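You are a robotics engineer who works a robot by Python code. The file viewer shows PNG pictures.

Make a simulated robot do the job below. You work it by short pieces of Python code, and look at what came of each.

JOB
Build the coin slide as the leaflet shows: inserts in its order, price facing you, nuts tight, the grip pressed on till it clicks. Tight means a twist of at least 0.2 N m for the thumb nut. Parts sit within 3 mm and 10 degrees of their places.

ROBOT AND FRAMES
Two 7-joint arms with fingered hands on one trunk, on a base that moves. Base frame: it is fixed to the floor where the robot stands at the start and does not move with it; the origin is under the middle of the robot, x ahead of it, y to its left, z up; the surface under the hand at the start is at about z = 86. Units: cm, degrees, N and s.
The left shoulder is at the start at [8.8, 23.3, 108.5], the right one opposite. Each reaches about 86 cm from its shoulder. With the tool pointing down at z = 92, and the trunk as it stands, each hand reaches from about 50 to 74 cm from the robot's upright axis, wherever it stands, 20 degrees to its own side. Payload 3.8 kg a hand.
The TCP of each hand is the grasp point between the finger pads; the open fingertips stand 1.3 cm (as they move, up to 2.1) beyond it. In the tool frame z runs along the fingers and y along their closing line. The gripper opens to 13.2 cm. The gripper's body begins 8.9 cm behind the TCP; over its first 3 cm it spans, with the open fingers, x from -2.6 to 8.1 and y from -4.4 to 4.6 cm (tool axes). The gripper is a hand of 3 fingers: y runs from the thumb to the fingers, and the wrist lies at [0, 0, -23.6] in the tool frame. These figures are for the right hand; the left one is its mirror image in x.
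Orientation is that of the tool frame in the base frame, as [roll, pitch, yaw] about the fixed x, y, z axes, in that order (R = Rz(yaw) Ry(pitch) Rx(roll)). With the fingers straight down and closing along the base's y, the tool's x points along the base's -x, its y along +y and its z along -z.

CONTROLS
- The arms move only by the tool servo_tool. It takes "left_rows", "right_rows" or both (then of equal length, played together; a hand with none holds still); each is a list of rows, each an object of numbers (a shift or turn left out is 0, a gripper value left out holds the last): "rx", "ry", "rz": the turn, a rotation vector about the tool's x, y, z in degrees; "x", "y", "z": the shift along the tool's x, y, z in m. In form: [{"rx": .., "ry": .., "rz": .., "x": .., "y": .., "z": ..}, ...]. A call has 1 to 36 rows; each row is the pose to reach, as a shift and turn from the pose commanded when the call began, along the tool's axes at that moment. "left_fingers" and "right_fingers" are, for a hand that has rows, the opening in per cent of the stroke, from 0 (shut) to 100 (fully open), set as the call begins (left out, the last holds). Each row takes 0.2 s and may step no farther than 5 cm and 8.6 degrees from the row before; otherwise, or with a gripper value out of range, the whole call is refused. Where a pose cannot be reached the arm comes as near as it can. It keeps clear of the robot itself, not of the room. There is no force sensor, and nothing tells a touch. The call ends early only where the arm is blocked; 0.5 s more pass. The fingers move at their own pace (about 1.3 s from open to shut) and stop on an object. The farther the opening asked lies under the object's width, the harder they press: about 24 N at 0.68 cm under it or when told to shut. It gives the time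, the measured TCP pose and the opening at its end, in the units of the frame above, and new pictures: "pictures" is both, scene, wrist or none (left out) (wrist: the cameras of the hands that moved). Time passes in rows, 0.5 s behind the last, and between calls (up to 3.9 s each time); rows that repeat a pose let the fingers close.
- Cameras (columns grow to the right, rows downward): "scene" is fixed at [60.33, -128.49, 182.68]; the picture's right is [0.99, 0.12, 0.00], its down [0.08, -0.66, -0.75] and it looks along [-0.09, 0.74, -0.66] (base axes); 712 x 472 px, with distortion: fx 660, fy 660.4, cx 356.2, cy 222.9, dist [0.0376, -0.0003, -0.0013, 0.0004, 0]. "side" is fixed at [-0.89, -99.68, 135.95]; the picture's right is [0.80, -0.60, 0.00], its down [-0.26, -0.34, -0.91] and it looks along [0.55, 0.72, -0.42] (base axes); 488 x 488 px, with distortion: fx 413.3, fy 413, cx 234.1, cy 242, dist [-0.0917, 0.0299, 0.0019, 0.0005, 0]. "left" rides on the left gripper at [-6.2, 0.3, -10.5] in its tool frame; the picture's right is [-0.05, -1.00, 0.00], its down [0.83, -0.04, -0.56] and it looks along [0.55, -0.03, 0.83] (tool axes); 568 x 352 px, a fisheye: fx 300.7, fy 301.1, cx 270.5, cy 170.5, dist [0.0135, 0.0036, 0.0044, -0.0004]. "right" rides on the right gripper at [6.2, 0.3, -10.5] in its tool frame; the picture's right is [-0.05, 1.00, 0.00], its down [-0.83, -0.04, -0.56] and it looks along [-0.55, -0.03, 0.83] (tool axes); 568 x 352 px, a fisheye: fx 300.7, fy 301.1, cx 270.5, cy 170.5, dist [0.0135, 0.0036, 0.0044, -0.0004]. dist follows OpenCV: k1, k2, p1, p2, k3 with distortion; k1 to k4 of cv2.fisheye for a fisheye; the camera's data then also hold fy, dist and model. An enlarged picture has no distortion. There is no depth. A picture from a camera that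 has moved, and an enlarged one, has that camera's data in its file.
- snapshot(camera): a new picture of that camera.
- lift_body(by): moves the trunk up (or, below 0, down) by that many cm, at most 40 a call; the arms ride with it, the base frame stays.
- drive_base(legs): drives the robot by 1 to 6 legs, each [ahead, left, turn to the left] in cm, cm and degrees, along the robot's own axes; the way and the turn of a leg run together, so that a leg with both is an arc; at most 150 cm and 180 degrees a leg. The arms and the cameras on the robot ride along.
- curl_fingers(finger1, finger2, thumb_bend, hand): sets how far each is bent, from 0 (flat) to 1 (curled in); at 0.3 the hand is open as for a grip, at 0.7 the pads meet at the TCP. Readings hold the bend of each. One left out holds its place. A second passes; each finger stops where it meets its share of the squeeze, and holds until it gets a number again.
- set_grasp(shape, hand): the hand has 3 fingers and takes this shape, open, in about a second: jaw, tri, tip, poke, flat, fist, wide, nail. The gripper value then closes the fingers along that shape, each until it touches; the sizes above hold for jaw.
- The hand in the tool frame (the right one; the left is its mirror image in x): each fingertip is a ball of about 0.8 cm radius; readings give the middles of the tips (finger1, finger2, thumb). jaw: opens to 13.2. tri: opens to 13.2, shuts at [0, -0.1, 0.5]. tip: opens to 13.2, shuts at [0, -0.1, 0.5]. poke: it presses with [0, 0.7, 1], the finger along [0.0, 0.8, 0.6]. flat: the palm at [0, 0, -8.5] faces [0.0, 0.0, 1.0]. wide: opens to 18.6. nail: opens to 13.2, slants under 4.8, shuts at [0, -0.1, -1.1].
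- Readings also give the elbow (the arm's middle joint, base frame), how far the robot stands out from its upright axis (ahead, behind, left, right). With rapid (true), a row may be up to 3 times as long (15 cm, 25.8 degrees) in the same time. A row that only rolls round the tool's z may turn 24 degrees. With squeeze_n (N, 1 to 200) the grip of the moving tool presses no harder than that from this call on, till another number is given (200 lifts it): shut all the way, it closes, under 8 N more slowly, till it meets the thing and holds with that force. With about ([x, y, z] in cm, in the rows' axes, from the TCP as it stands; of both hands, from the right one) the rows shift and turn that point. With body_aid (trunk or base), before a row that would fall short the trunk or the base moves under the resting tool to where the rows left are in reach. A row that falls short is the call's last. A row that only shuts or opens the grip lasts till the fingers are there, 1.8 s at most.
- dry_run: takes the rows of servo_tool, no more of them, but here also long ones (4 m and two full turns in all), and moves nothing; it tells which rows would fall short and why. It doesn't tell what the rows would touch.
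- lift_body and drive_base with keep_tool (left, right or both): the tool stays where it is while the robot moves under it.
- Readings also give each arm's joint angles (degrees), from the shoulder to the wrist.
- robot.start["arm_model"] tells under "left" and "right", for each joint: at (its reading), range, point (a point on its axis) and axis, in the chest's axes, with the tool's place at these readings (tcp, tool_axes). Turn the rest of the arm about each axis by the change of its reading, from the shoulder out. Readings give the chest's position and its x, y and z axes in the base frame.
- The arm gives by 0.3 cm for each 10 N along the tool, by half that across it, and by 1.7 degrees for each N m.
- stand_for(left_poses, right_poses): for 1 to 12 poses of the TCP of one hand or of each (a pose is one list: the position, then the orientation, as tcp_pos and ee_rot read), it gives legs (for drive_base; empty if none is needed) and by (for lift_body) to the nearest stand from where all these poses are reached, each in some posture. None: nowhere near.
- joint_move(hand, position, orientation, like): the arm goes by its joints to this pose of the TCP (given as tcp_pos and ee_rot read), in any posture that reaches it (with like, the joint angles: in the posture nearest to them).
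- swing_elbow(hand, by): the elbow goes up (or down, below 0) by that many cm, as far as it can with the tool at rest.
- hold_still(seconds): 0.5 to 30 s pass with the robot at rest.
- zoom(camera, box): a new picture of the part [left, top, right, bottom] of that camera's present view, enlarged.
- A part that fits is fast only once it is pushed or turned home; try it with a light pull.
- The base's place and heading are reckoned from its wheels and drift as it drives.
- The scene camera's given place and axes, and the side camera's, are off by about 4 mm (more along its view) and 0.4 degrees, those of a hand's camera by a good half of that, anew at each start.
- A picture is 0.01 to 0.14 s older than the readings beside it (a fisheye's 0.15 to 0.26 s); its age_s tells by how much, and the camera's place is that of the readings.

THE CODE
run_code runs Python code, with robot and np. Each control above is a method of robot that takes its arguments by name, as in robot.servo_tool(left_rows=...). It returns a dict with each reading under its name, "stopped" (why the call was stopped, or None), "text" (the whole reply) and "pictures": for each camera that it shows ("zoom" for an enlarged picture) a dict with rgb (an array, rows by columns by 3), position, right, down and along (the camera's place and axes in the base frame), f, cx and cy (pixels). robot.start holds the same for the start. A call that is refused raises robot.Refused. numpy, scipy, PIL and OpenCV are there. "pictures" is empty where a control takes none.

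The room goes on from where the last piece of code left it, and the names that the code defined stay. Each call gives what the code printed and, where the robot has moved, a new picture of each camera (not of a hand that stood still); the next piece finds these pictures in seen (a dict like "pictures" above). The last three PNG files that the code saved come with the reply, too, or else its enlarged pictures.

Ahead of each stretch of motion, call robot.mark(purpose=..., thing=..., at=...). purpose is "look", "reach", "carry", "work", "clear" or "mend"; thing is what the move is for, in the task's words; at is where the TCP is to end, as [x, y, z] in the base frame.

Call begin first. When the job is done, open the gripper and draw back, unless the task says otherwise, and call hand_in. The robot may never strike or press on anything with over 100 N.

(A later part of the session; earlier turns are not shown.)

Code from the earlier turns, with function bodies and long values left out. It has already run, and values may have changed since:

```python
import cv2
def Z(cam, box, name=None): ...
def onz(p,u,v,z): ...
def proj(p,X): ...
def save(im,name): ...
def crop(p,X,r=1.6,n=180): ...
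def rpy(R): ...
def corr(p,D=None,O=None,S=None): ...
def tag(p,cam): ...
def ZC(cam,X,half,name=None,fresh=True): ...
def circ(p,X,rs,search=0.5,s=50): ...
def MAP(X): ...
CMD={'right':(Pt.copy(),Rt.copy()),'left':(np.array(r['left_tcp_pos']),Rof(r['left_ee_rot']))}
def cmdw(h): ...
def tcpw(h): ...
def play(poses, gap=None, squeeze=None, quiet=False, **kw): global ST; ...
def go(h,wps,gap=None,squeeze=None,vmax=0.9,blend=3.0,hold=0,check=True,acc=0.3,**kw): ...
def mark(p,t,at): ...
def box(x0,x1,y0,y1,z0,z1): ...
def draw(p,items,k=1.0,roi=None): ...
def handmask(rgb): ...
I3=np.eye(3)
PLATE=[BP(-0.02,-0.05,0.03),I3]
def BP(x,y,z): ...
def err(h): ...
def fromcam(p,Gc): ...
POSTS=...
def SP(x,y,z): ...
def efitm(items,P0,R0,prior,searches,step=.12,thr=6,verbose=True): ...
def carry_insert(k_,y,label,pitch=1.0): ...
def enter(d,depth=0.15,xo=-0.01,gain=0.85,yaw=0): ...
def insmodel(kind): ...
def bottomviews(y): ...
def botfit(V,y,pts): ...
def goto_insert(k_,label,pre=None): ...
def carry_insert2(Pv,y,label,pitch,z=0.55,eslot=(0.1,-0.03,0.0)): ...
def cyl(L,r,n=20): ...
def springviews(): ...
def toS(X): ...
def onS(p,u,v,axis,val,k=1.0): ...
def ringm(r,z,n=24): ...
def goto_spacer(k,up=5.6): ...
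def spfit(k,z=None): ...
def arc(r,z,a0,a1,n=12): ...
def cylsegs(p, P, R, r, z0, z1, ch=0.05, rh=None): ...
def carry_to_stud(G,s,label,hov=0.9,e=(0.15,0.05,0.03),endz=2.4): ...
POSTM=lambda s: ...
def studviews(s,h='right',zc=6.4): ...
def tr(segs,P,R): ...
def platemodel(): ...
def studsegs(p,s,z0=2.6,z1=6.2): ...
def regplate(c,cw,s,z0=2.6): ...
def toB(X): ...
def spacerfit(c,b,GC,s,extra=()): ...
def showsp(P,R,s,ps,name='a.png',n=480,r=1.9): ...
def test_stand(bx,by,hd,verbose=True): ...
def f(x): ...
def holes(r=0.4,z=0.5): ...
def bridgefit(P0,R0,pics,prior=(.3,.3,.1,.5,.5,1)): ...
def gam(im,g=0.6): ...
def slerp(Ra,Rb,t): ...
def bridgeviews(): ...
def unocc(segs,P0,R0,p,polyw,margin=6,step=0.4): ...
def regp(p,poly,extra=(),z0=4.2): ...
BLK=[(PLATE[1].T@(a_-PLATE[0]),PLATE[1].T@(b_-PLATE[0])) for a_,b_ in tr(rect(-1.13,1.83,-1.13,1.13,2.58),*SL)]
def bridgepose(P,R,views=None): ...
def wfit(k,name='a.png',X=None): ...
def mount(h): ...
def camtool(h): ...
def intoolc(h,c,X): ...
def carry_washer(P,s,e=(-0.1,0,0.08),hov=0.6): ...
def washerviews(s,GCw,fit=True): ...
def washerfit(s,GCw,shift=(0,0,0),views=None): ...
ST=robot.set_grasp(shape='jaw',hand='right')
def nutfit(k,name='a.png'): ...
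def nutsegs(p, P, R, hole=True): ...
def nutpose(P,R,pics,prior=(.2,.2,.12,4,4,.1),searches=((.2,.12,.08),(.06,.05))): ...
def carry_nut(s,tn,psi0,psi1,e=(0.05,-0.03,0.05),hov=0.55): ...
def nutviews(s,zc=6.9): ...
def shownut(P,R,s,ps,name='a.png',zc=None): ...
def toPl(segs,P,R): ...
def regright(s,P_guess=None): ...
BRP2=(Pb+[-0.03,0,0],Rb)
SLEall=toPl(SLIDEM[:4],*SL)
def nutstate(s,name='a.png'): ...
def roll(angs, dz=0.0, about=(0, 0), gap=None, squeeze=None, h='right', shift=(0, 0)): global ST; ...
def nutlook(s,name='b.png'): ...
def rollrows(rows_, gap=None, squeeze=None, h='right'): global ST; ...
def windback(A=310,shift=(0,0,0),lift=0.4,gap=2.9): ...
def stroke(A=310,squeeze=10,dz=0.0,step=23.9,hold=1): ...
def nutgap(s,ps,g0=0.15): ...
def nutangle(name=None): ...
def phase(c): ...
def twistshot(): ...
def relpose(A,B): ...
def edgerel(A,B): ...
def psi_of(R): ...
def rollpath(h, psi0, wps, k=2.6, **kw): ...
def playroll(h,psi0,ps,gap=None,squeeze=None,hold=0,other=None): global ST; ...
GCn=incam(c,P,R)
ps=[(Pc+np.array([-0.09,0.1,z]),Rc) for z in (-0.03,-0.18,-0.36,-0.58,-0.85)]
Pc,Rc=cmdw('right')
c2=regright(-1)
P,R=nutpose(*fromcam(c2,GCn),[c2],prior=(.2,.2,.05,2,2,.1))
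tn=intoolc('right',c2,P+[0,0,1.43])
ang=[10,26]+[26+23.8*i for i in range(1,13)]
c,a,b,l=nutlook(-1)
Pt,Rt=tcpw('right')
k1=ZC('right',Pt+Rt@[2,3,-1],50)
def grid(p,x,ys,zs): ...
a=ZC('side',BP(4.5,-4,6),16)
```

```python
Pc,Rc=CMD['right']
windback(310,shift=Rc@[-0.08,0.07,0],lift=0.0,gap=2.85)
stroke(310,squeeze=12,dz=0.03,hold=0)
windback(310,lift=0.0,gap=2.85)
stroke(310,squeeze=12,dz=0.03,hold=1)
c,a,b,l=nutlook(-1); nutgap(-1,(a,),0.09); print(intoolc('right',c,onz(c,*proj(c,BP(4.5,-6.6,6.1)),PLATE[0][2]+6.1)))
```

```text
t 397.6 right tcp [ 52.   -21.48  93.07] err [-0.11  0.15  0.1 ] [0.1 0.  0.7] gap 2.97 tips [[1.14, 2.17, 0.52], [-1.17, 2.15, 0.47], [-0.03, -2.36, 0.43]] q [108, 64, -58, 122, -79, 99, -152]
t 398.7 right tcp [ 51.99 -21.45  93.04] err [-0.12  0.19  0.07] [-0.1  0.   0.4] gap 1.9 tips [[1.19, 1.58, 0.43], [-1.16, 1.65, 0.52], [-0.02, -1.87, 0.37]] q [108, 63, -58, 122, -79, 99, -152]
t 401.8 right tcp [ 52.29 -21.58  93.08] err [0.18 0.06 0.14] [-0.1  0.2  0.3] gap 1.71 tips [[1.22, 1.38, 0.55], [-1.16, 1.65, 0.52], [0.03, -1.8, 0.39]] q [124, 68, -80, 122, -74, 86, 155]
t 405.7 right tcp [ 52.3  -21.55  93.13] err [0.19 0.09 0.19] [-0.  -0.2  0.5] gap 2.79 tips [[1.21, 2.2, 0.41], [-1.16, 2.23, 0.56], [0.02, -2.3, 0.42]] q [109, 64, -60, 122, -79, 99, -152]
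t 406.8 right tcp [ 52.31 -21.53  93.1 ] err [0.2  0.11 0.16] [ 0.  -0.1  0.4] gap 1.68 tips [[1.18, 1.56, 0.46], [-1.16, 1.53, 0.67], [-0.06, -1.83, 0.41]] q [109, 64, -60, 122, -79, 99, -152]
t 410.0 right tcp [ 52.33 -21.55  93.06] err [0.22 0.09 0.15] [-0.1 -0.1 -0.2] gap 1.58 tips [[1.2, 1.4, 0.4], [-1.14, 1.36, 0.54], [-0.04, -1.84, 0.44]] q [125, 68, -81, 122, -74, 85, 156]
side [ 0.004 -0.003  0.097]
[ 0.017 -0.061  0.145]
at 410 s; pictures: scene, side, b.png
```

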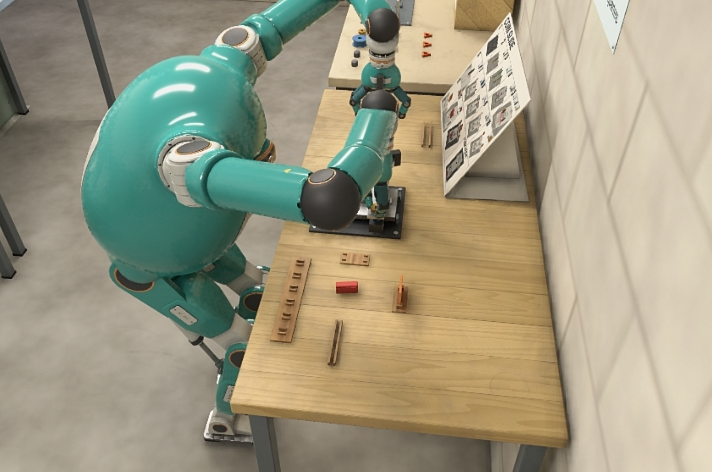

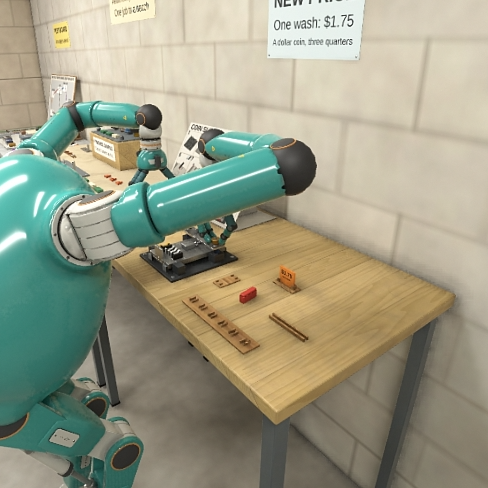

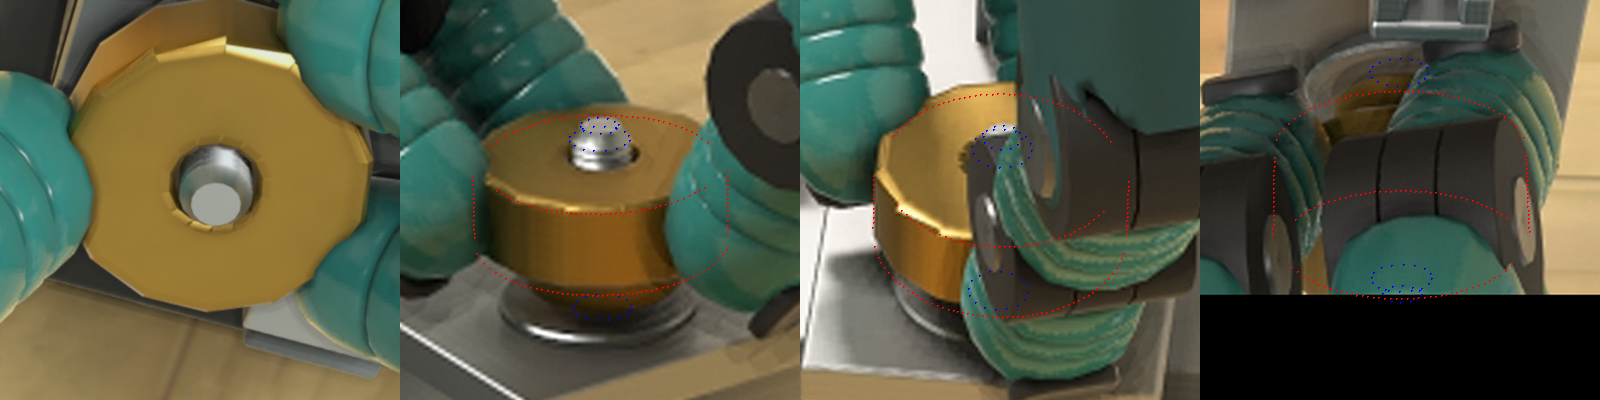

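```python
def twist():
    Pt,Rt=tcpw('right'); p=corr(tag(Z('right',[108,0,460,352]),'right'))
    polyb=[BP(x,y,z) for x in(2.7,6.3) for y in(-8,8) for z in(3.9,4.42)]
    S=toPl([([5,1.8,.5],[-5,1.8,.5]),([5,-1.8,.5],[-5,-1.8,.5])],*BRP2)+unocc(SLEall+BLK+list(POSTS[16:]),*PLATE,p,polyb)
    Pf,Rf=efitm([(p,S)],*PLATE,prior=(.5,.5,.5,.3,.3,2),searches=(.3,.15,.08,.05),thr=1.5,verbose=True)
    t=-rpy(Rf@PLATE[1].T)[2]; print('wind-up',round(t,2),(Pf-PLATE[0]).round(2)); return t,draw(p,[(S,Pf,Rf,(255,0,0))])
windback(310,shift=(-0.05,0,-0.04),lift=0.0,gap=2.85)
stroke(310,squeeze=14,dz=0.02,hold=0)
windback(310,lift=0.0,gap=2.85)
rollrows([(0,(0,0,0))]*2,gap=0,squeeze=18)
cA=nutangle()
rollrows([(170*i/8,(0,0,0)) for i in range(1,9)]+[(170,(0,0,0))]*2)
t,im=twist(); cB=nutangle(); save(np.hstack([cA['rgb'],cB['rgb']]),'a.png'); save(im,'b.png')
```

```text
t 414.2 right tcp [ 52.12 -21.64  93.04] err [0.07 0.   0.17] [-0.3 -0.1  0.5] gap 2.89 tips [[1.19, 2.28, 0.49], [-1.13, 2.29, 0.57], [0.0, -2.33, 0.34]] q [108, 63, -58, 122, -79, 100, -152]
t 415.7 right tcp [ 52.08 -21.66  92.99] err [ 0.03 -0.02  0.12] [-0.2 -0.1  0.4] gap 1.72 tips [[1.2, 1.38, 0.51], [-1.23, 1.48, 0.48], [-0.02, -1.73, 0.51]] q [108, 63, -58, 122, -79, 100, -152]
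t 418.7 right tcp [ 52.18 -21.48  92.87] err [0.12 0.16 0.02] [-0.3 -0.1  0.2] gap 1.68 tips [[1.2, 1.38, 0.51], [-1.23, 1.48, 0.48], [-0.02, -1.73, 0.51]] q [126, 68, -81, 122, -73, 86, 155]
t 422.8 right tcp [ 51.97 -21.74  92.91] err [-0.09 -0.11  0.06] [-0.1 -0.2  0.4] gap 2.83 tips [[1.19, 2.18, 0.48], [-1.22, 2.19, 0.51], [0.04, -2.37, 0.45]] q [108, 64, -59, 122, -79, 99, -152]
t 424.5 right tcp [ 51.91 -21.78  92.75] err [-0.15 -0.14 -0.1 ] [-0.2 -0.2  0.1] gap 1.66 tips [[1.16, 1.59, 0.36], [-1.22, 1.62, 0.54], [0.0, -1.58, 0.37]] q [108, 64, -59, 122, -79, 99, -151]
t 426.5 right tcp [ 52.26 -21.46  92.93] err [0.2  0.18 0.08] [ 0.4 -0.4  0.1] gap 1.59 tips [[1.11, 1.54, 0.44], [-1.22, 1.44, 0.56], [0.08, -1.75, 0.43]] q [117, 67, -70, 122, -76, 91, 17]
efitm n [700] med 0.017
wind-up 1.81 [0.32 0.02 0.14]
at 427 s; pictures: scene, right, side, a.png, b.png
```

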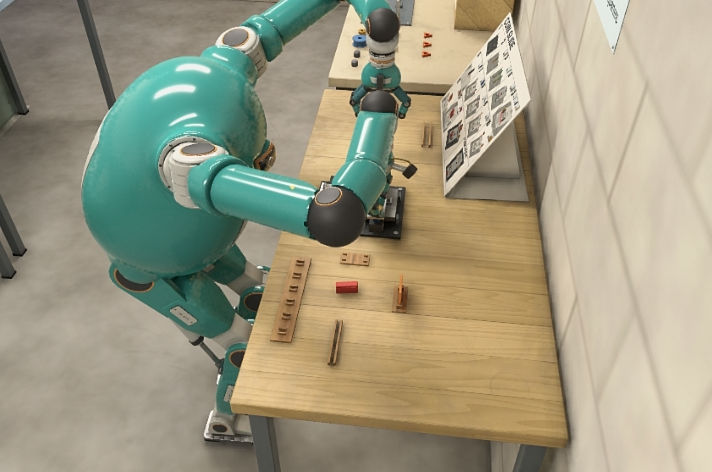

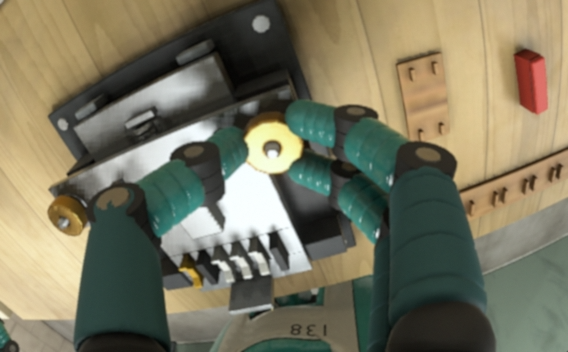

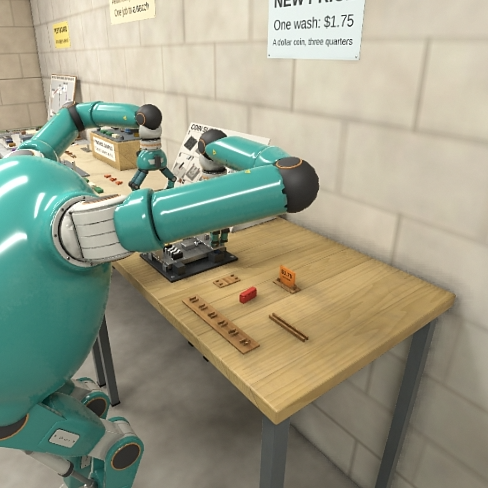

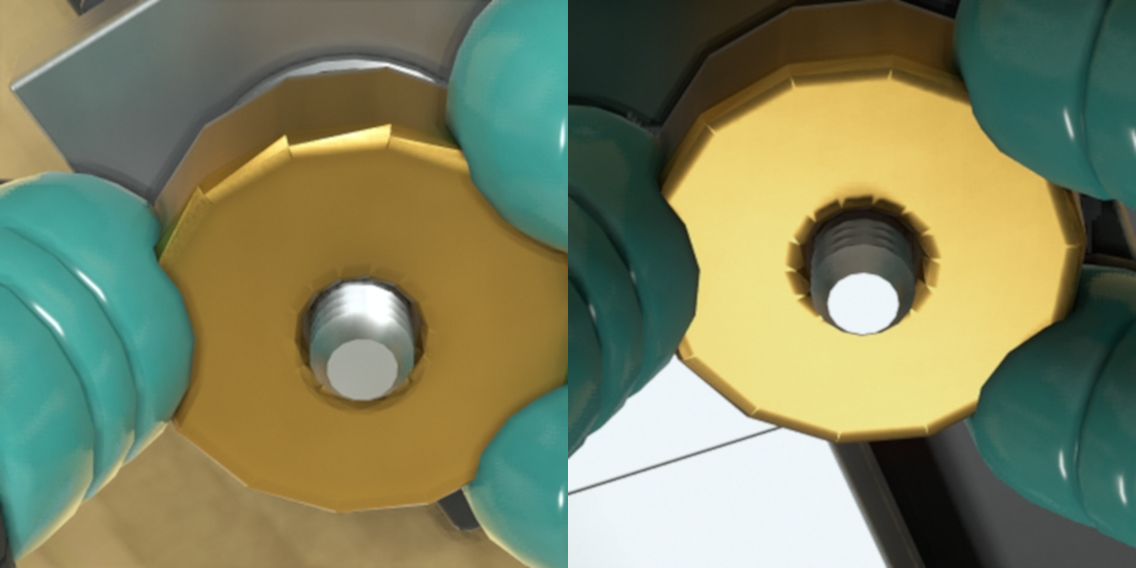

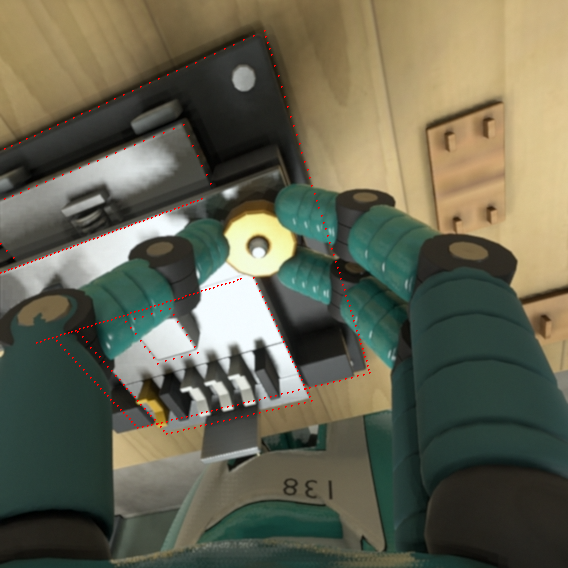

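```python
r=robot.snapshot(camera='right'); print({k:v for k,v in r['pictures']['right'].items() if k in('age_s',)})
t,im=twist(); save(im,'b.png')
```

```text
{'age_s': 0.214}
efitm n [703] med 0.017
wind-up 1.81 [0.32 0.02 0.14]
at 427 s; pictures: b.png
```

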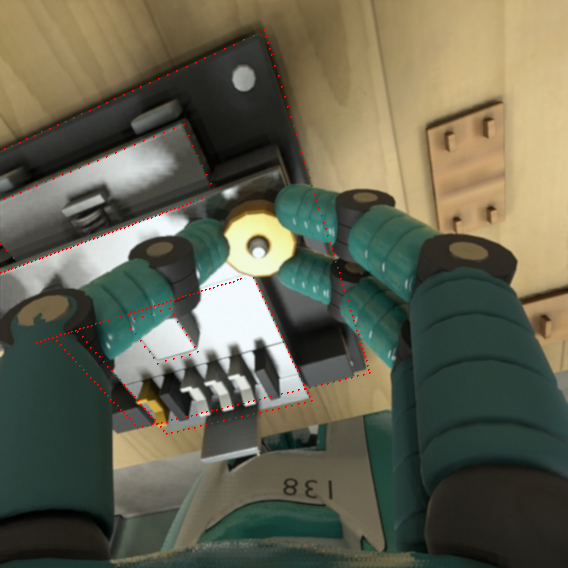

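```python
def phase2(c,zt=None):
    Pt,Rt=tcpw('right'); c=dict(c); c['position']=Pt+Rt@camtool('right'); zt=0.33 if zt is None else zt
    s=120; n=480; g=(np.arange(n)-n/2+.5)/s; GX,GY=np.meshgrid(g,g)
    X=Pt+np.stack([GX,GY,np.full_like(GX,zt)],-1)@Rt.T; uv=proj(c,X).astype(np.float32)
    im=cv2.remap(c['rgb'],uv[...,0],uv[...,1],cv2.INTER_LINEAR); hm=cv2.remap(handmask(c['rgb']).astype(np.uint8),uv[...,0],uv[...,1],cv2.INTER_NEAREST,borderValue=1)
    hm=cv2.dilate(hm,np.ones((9,9))).astype(bool)
    Y,_=circ(c,Pt+Rt@[0,0,zt],[0.38,1.22],0.7); cx,cy,_=Rt.T@(Y-Pt)
    f=cv2.GaussianBlur(im.astype(np.float32),(0,0),2.5); gx=cv2.Sobel(f,cv2.CV_32F,1,0); gy=cv2.Sobel(f,cv2.CV_32F,0,1)
    J=((gx+1j*gy)**2).sum(2); th=np.angle(J)/2; r=np.hypot(GX-cx,GY-cy); ra=np.arctan2(GY-cy,GX-cx)
    m=(r>1.08)&(r<1.38)&~hm&(np.abs(np.cos(th-ra))>0.95)
    z=(np.sqrt(np.abs(J[m]))*np.exp(14j*th[m])).sum()/np.sqrt(np.abs(J[m])).sum()
    return round(float(np.degrees(np.angle(z))/14),1),round(float(abs(z)),2),(round(cx,2),round(cy,2))
print(phase2(cB))
def q7(): return ST['right_joint angles'][6]
LOG=[]
def tstep(a,n=2):
    rollrows([(a*(i+1)/n,(0,0,0)) for i in range(n)])
    c=nutangle(); ph=phase2(c); e,Q=err('right'); LOG.append((a,ph,c)); print('   phase',ph,'yaw lag',rpy(Q)[2].round(2),'q7',q7()); return ph
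p0=phase2(nutangle())[0]; print(p0,q7())
ph=tstep(20,3)
if abs((ph[0]-p0+12.86)%25.71-12.86)<2: ph=tstep(20,3)
save(np.hstack([l_[2]['rgb'] for l_ in LOG]),'a.png')
```

```text
(-2.3, 0.77, (np.float64(-0.11), np.float64(0.1)))
-2.3 17.0
t 427.5 right tcp [ 52.31 -21.5   92.95] err [0.25 0.14 0.1 ] [-0.1 -0.2  0.1] gap 1.57 tips [[1.11, 1.54, 0.44], [-1.22, 1.44, 0.56], [0.08, -1.75, 0.43]] q [118, 67, -71, 122, -76, 91, 37]
   phase (-2.6, 0.73, (np.float64(-0.13), np.float64(0.11))) yaw lag 0.09 q7 36.8
t 428.4 right tcp [ 52.28 -21.44  93.06] err [0.22 0.2  0.21] [-0.1 -0.5  0.2] gap 1.56 tips [[1.11, 1.54, 0.44], [-1.22, 1.44, 0.56], [0.08, -1.75, 0.43]] q [119, 67, -73, 122, -76, 90, 56]
   phase (-3.2, 0.71, (np.float64(-0.12), np.float64(0.13))) yaw lag 0.19 q7 56.4
at 428 s; pictures: scene, right, side, a.png
```

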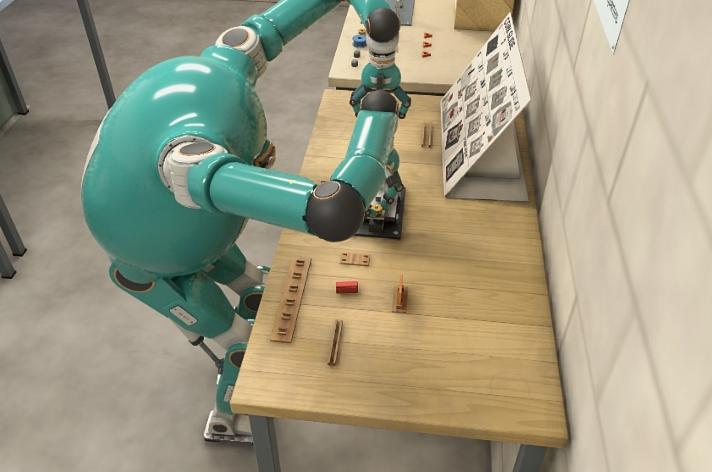

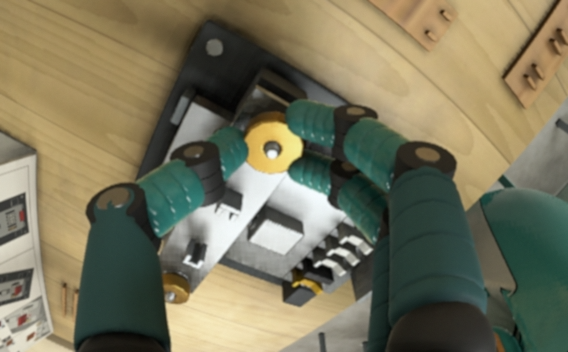

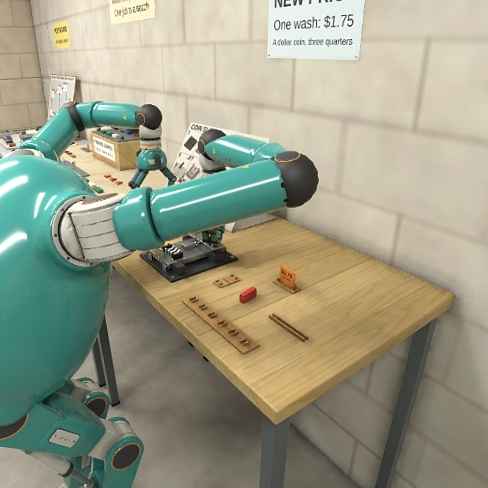

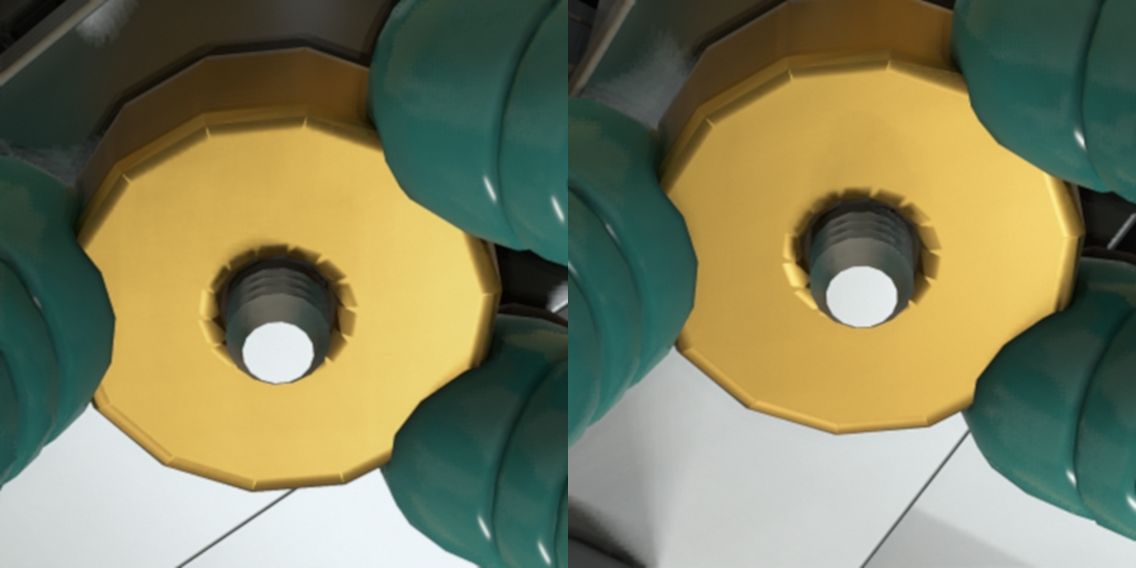

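```python
mark('work','right thumb nut',tcpw('right')[0])
ph=tstep(24,3)
print(ST['right_fingertips'],ST['right_finger_gap'])
c,a,b,l=nutlook(-1); nutgap(-1,[a,b])
```

```text
t 429.3 right tcp [ 52.3  -21.49  93.07] err [0.24 0.15 0.22] [ 0.  -0.3  0.2] gap 1.55 tips [[1.11, 1.54, 0.44], [-1.22, 1.44, 0.56], [0.08, -1.75, 0.43]] q [120, 67, -74, 122, -75, 89, 80]
   phase (-4.1, 0.59, (np.float64(-0.12), np.float64(0.15))) yaw lag 0.19 q7 80.1
[[1.11, 1.54, 0.44], [-1.22, 1.44, 0.56], [0.08, -1.75, 0.43]] 1.55
side [ 0.021 -0.016 -0.036]
scene [ 0.006 -0.001 -0.031]
at 429 s; pictures: scene, right, side, b.png
```

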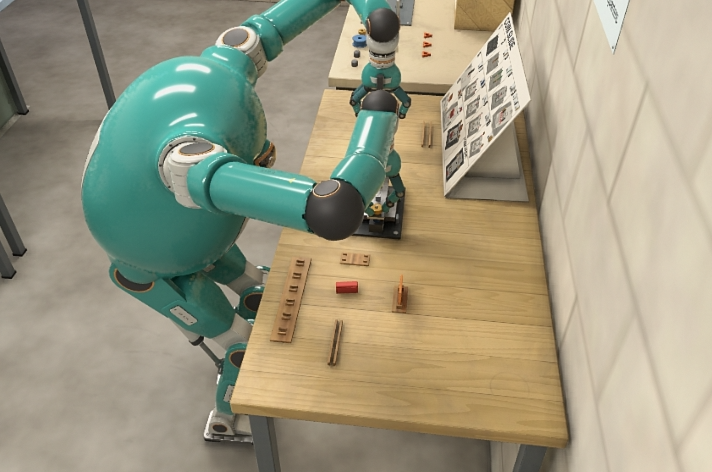

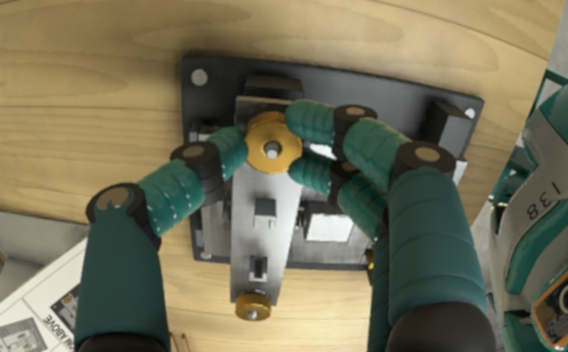

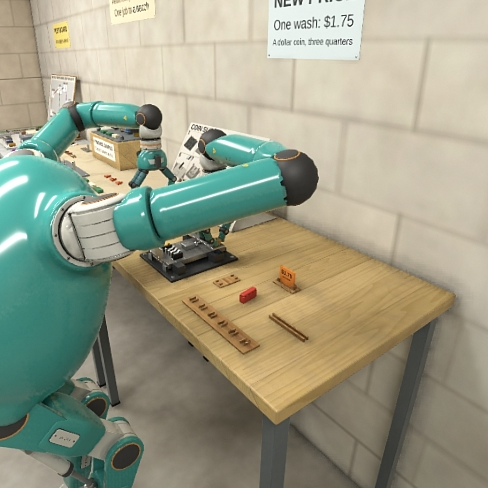

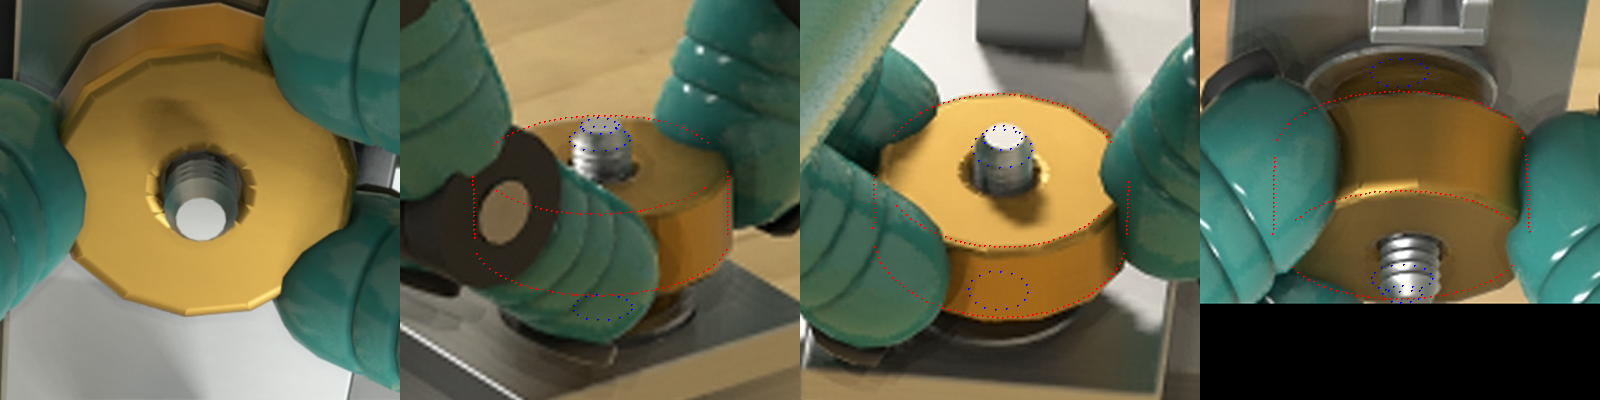

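```python
ph=tstep(34,3)
print(ST['right_fingertips'],ST['right_finger_gap'])
c,a,b,l=nutlook(-1); nutgap(-1,[a,b])
```

```text
t 430.3 right tcp [ 52.21 -21.55  92.89] err [0.15 0.09 0.04] [-0.1 -0.4  0.5] gap 1.55 tips [[1.11, 1.54, 0.44], [-1.22, 1.44, 0.56], [0.08, -1.75, 0.43]] q [122, 68, -77, 122, -75, 88, 114]
   phase (-5.9, 0.4, (np.float64(-0.16), np.float64(0.16))) yaw lag 0.49 q7 113.5
[[1.11, 1.54, 0.44], [-1.22, 1.44, 0.56], [0.08, -1.75, 0.43]] 1.55
side [ 0.007 -0.007 -0.054]
scene [-0.003 -0.002 -0.04 ]
at 430 s; pictures: scene, right, side, b.png
```

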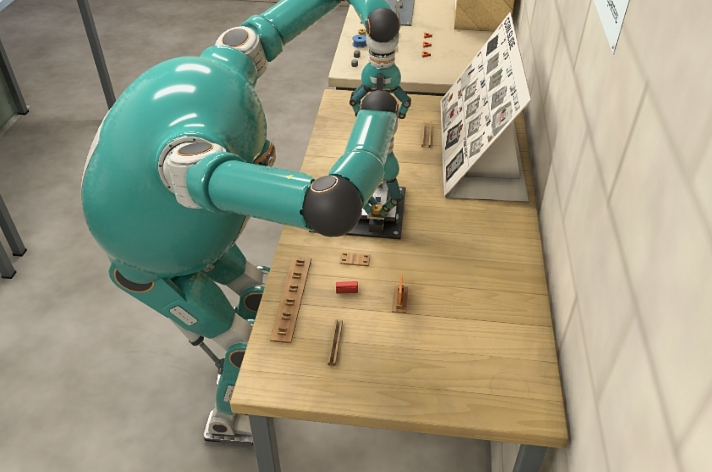

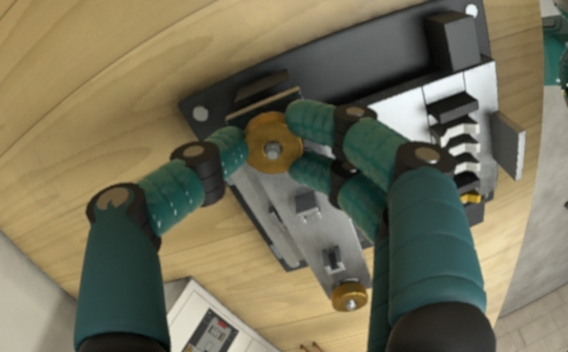

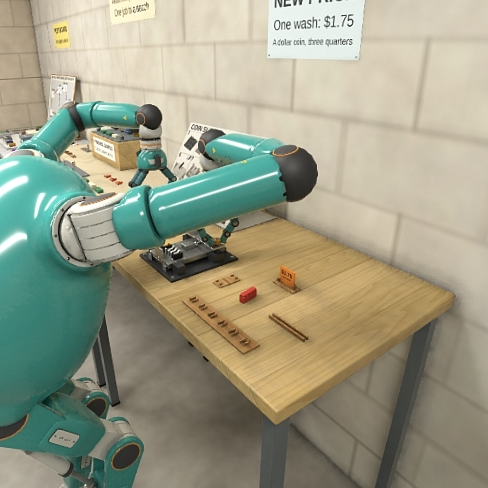

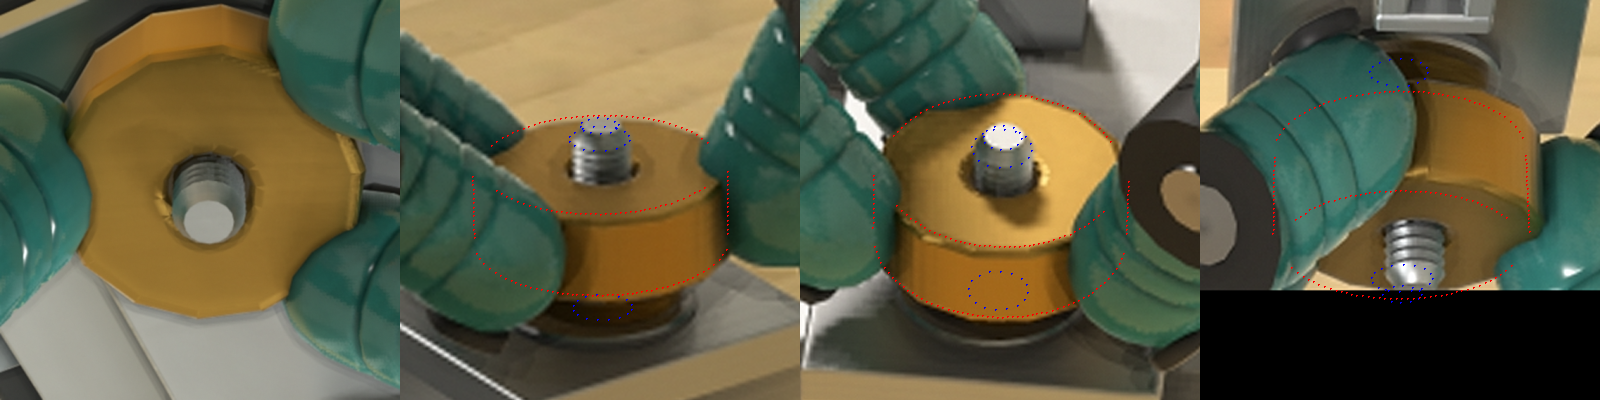

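```python
ph=tstep(20,3)
print(ST['right_fingertips'],ST['right_finger_gap'])
c,a,b,l=nutlook(-1); nutgap(-1,[a,b])
```

```text
t 431.2 right tcp [ 52.16 -21.6   92.9 ] err [0.11 0.04 0.05] [-0.4 -0.5  0.4] gap 1.55 tips [[1.11, 1.54, 0.44], [-1.22, 1.44, 0.56], [0.08, -1.75, 0.43]] q [123, 68, -78, 123, -74, 87, 134]
   phase (-9.1, 0.43, (np.float64(-0.15), np.float64(0.16))) yaw lag 0.39 q7 133.6
[[1.11, 1.54, 0.44], [-1.22, 1.44, 0.56], [0.08, -1.75, 0.43]] 1.55
side [ 0.008 -0.007 -0.063]
scene [-0.007 -0.002 -0.04 ]
at 431 s; pictures: scene, right, side, b.png
```

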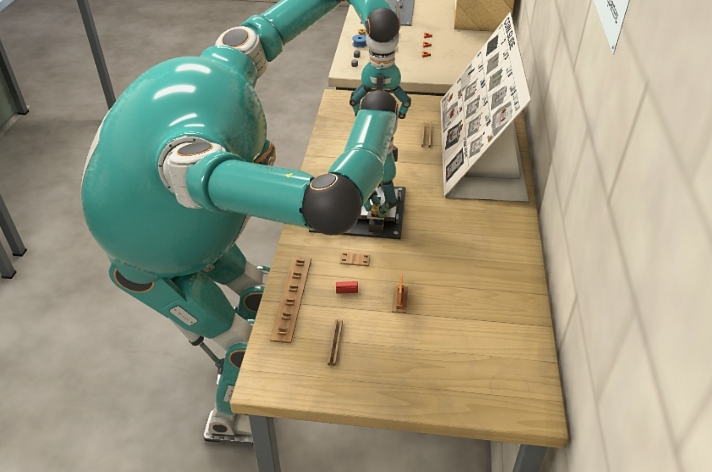

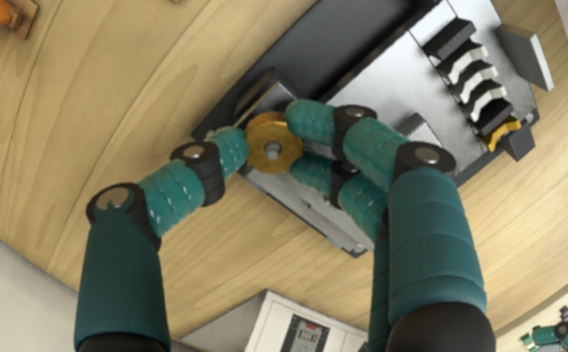

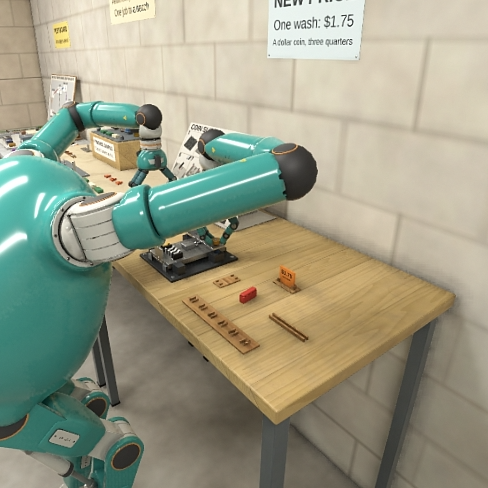

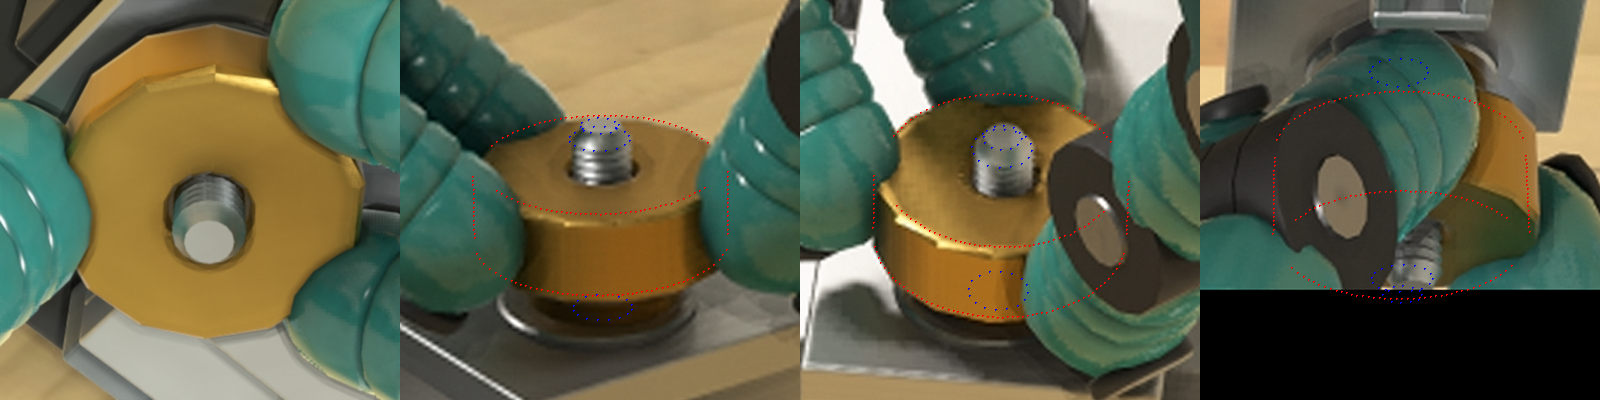

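```python
rollrows([(4,(0,0,0)),(10,(0,0,0)),(16,(0,0,0)),(20,(0,0,0))],gap=0,squeeze=24)
c=nutangle(); ph=phase2(c); e,Q=err('right'); print(ph,rpy(Q),q7())
print(ST['right_fingertips'],ST['right_finger_gap'])
c,a,b,l=nutlook(-1); nutgap(-1,[a,b])
```

```text
t 432.2 right tcp [ 52.27 -21.73  92.87] err [ 0.21 -0.09  0.02] [-0.2 -0.3  1.1] gap 1.58 tips [[1.18, 1.54, 0.5], [-1.22, 1.44, 0.56], [0.0, -1.63, 0.35]] q [124, 68, -80, 123, -74, 86, 152]
(-11.1, 0.49, (np.float64(-0.15), np.float64(0.18))) [-0.201 -0.299  1.086] 152.4
[[1.18, 1.54, 0.5], [-1.22, 1.44, 0.56], [0.0, -1.63, 0.35]] 1.58
side [ 0.007 -0.006 -0.067]
scene [-0.005 -0.002 -0.033]
at 432 s; pictures: scene, right, side, b.png
```

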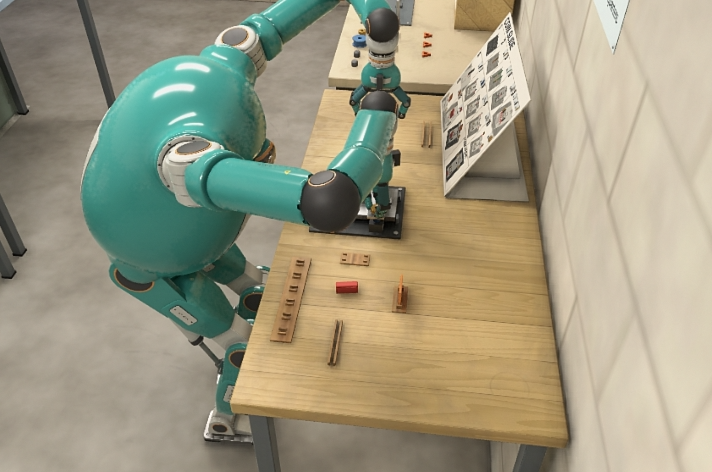

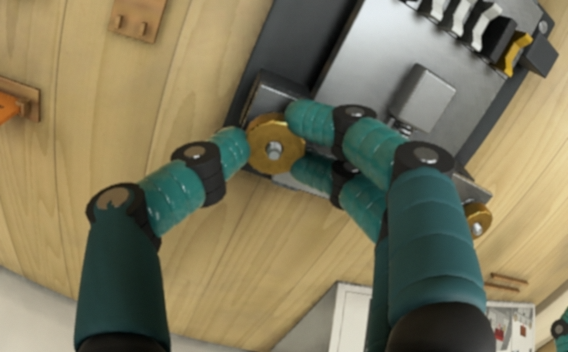

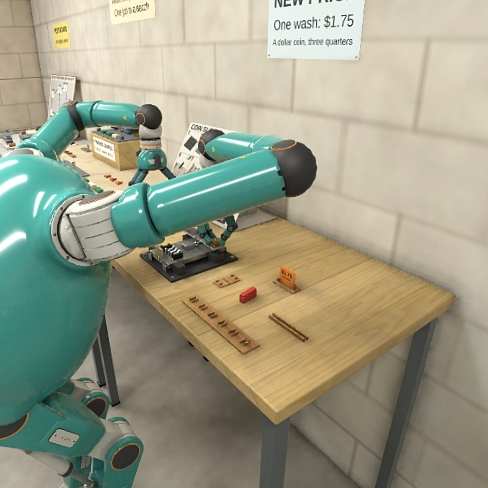

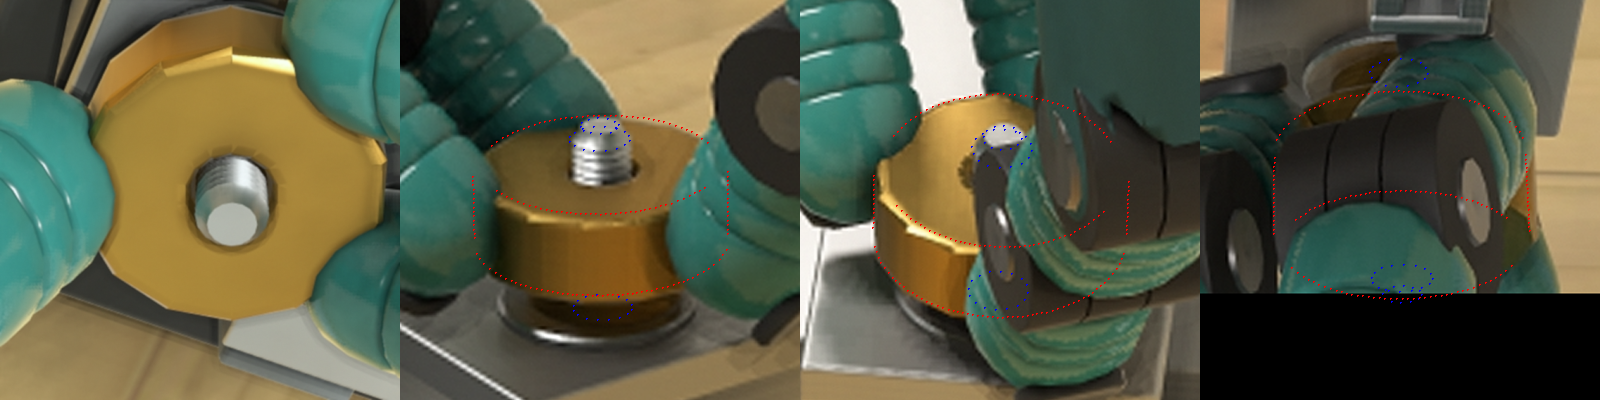

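```python
a0,b0=a,b
rollrows([(5,(0,0,0)),(10,(0,0,0)),(14,(0,0,0)),(15,(0,0,0))])
c=nutangle(); ph=phase2(c); e,Q=err('right'); print(ph,rpy(Q),q7())
print(ST['right_fingertips'],ST['right_finger_gap'])
c,a,b,l=nutlook(-1); nutgap(-1,[a,b])
X=BP(4.5,-6.6,5.6)
save(np.hstack([crop(p,X,1.8,500)['rgb'] for p in (a0,a)]),'a.png')
```

```text
t 433.2 right tcp [ 51.87 -21.76  92.82] err [-0.19 -0.12 -0.03] [-0.3  0.2  0.7] gap 1.57 tips [[1.26, 1.15, 0.41], [-1.15, 1.66, 0.53], [0.0, -1.63, 0.35]] q [125, 68, -81, 123, -74, 85, 168]
(4.4, 0.48, (np.float64(-0.37), np.float64(0.2))) [-0.323  0.16   0.686] 167.7
[[1.26, 1.15, 0.41], [-1.15, 1.66, 0.53], [0.0, -1.63, 0.35]] 1.57
side [ 0.006 -0.005 -0.067]
scene [0.014 0.001 0.199]
at 433 s; pictures: scene, right, side, b.png, a.png
```

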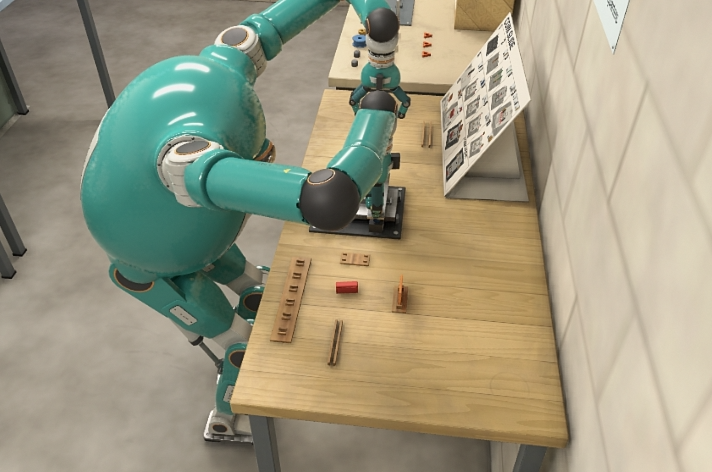

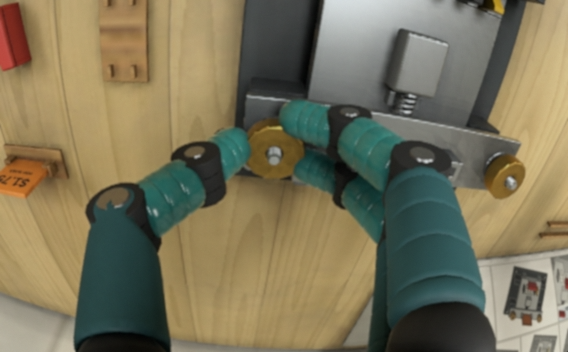

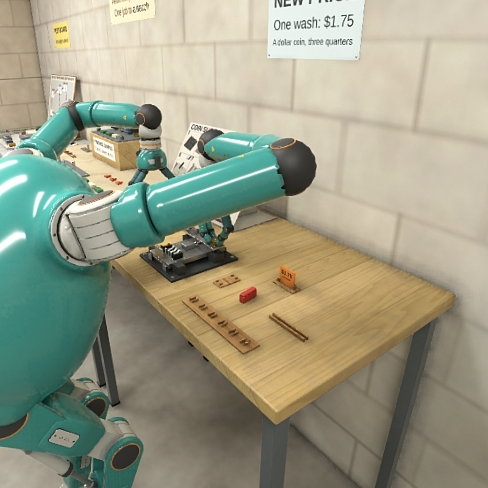

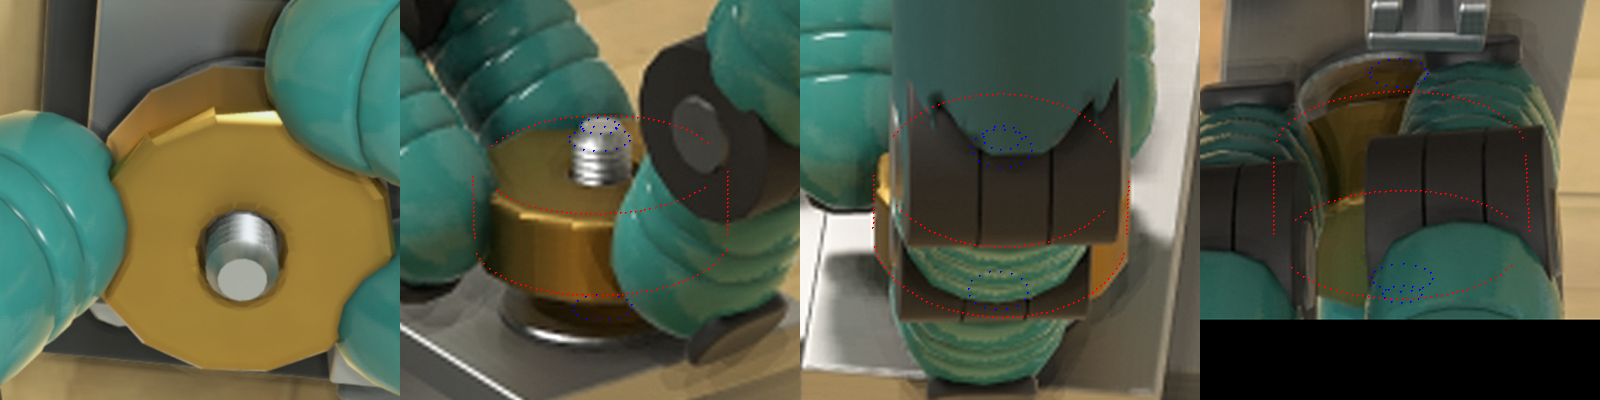

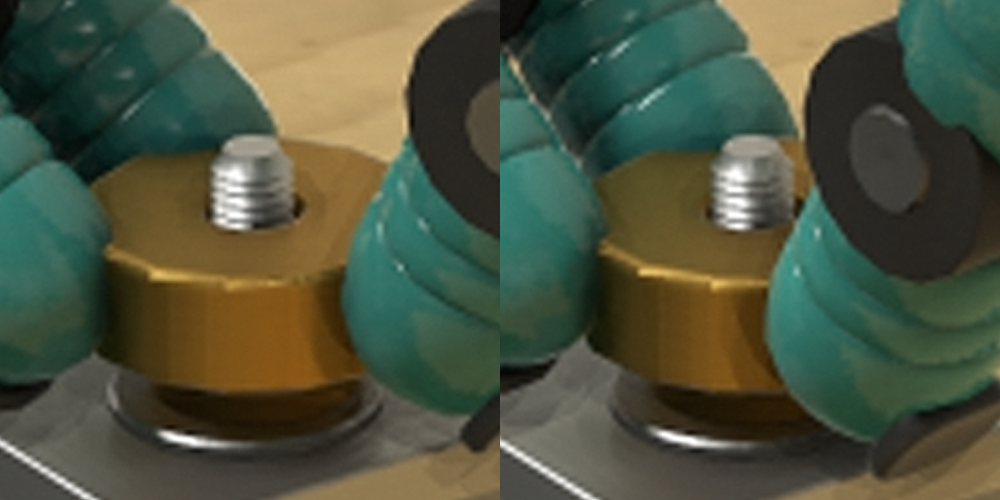

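```python
PP0=MAP([58.71,-41.05,88.42]); GP0=MAP([48.15,-39.86,86.97]); print(PP0,GP0)
pa=ZC('side',PP0,14); pb=ZC('scene',PP0,18); pc=ZC('right',PP0,35)
save(np.hstack([crop(p,PP0,4.5,520)['rgb'] for p in (pa,pb,pc)]),'a.png')
```

```text
[ 58.732 -41.002  88.326] [ 48.147 -39.802  86.874]
at 433 s; pictures: a.png
```

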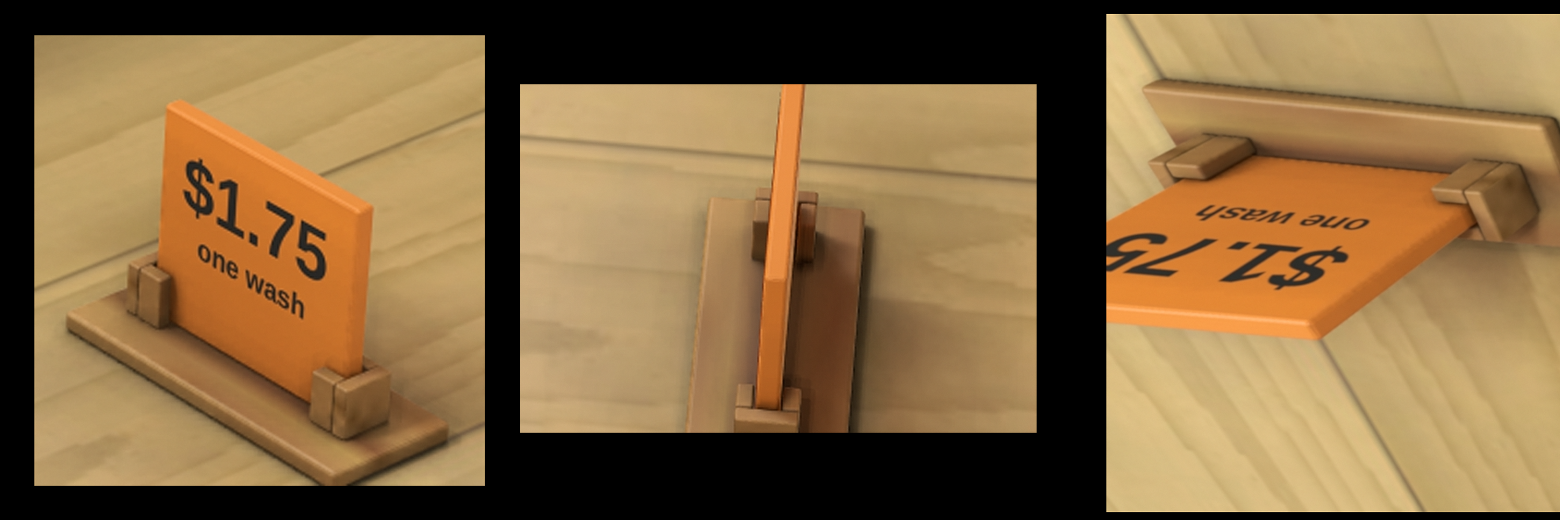

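```python
pa=ZC('side',PP0,20); pb=ZC('scene',PP0,32); pc=ZC('right',PP0,45)
def boxvis(p,P,R,hx,hy,z0,z1):
    # visible edges of a box
    c=R.T@(p['position']-P); lo=np.array([-hx,-hy,z0]); hi=np.array([hx,hy,z1]); out=[]
    fv={(k,s):(c[k]>hi[k] if s else c[k]<lo[k]) for k in range(3) for s in (0,1)}
    for k in range(3):
        i,j=[m for m in range(3) if m!=k]
        for si in (0,1):
            for sj in (0,1):
                n=int(fv[(i,si)])+int(fv[(j,sj)])
                if n:
                    a=lo.copy(); a[i]=(lo,hi)[si][i]; a[j]=(lo,hi)[sj][j]; b=a.copy(); b[k]=hi[k]; out.append((a,b,n))
    return out
def ppsegs(p,P,R,zmin=-0.6,sil=True,hx=0.2,hy=2.4,hz=2.1):
    out=[]
    for a,b,n in boxvis(p,P,R,hx,hy,-hz,hz):
        if sil and n==2: continue
        if b[2]<zmin: continue
        a=a.copy(); a[2]=max(a[2],zmin); out.append((a,b))
    return out
P,R=efitm([(p,ppsegs(p,PP0,I3)) for p in (pa,pb)],PP0,I3,prior=(.3,.3,.3,2,2,2),searches=(.3,.15,.08,.05),thr=2,step=.08)
print(P,rpy(R)); PPw,PPR=P,R
save(np.hstack([draw(crop(p,PP0,4.0,560),[(box(-.2,.2,-2.4,2.4,-2.1,2.1),P,R,(0,0,255))]) for p in (pa,pb,pc)]),'a.png')
```

```text
efitm n [131, 131] med 0.009
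[ 58.705 -41.02   88.307] [-0.148  0.537 -0.233]
at 433 s; pictures: a.png
```

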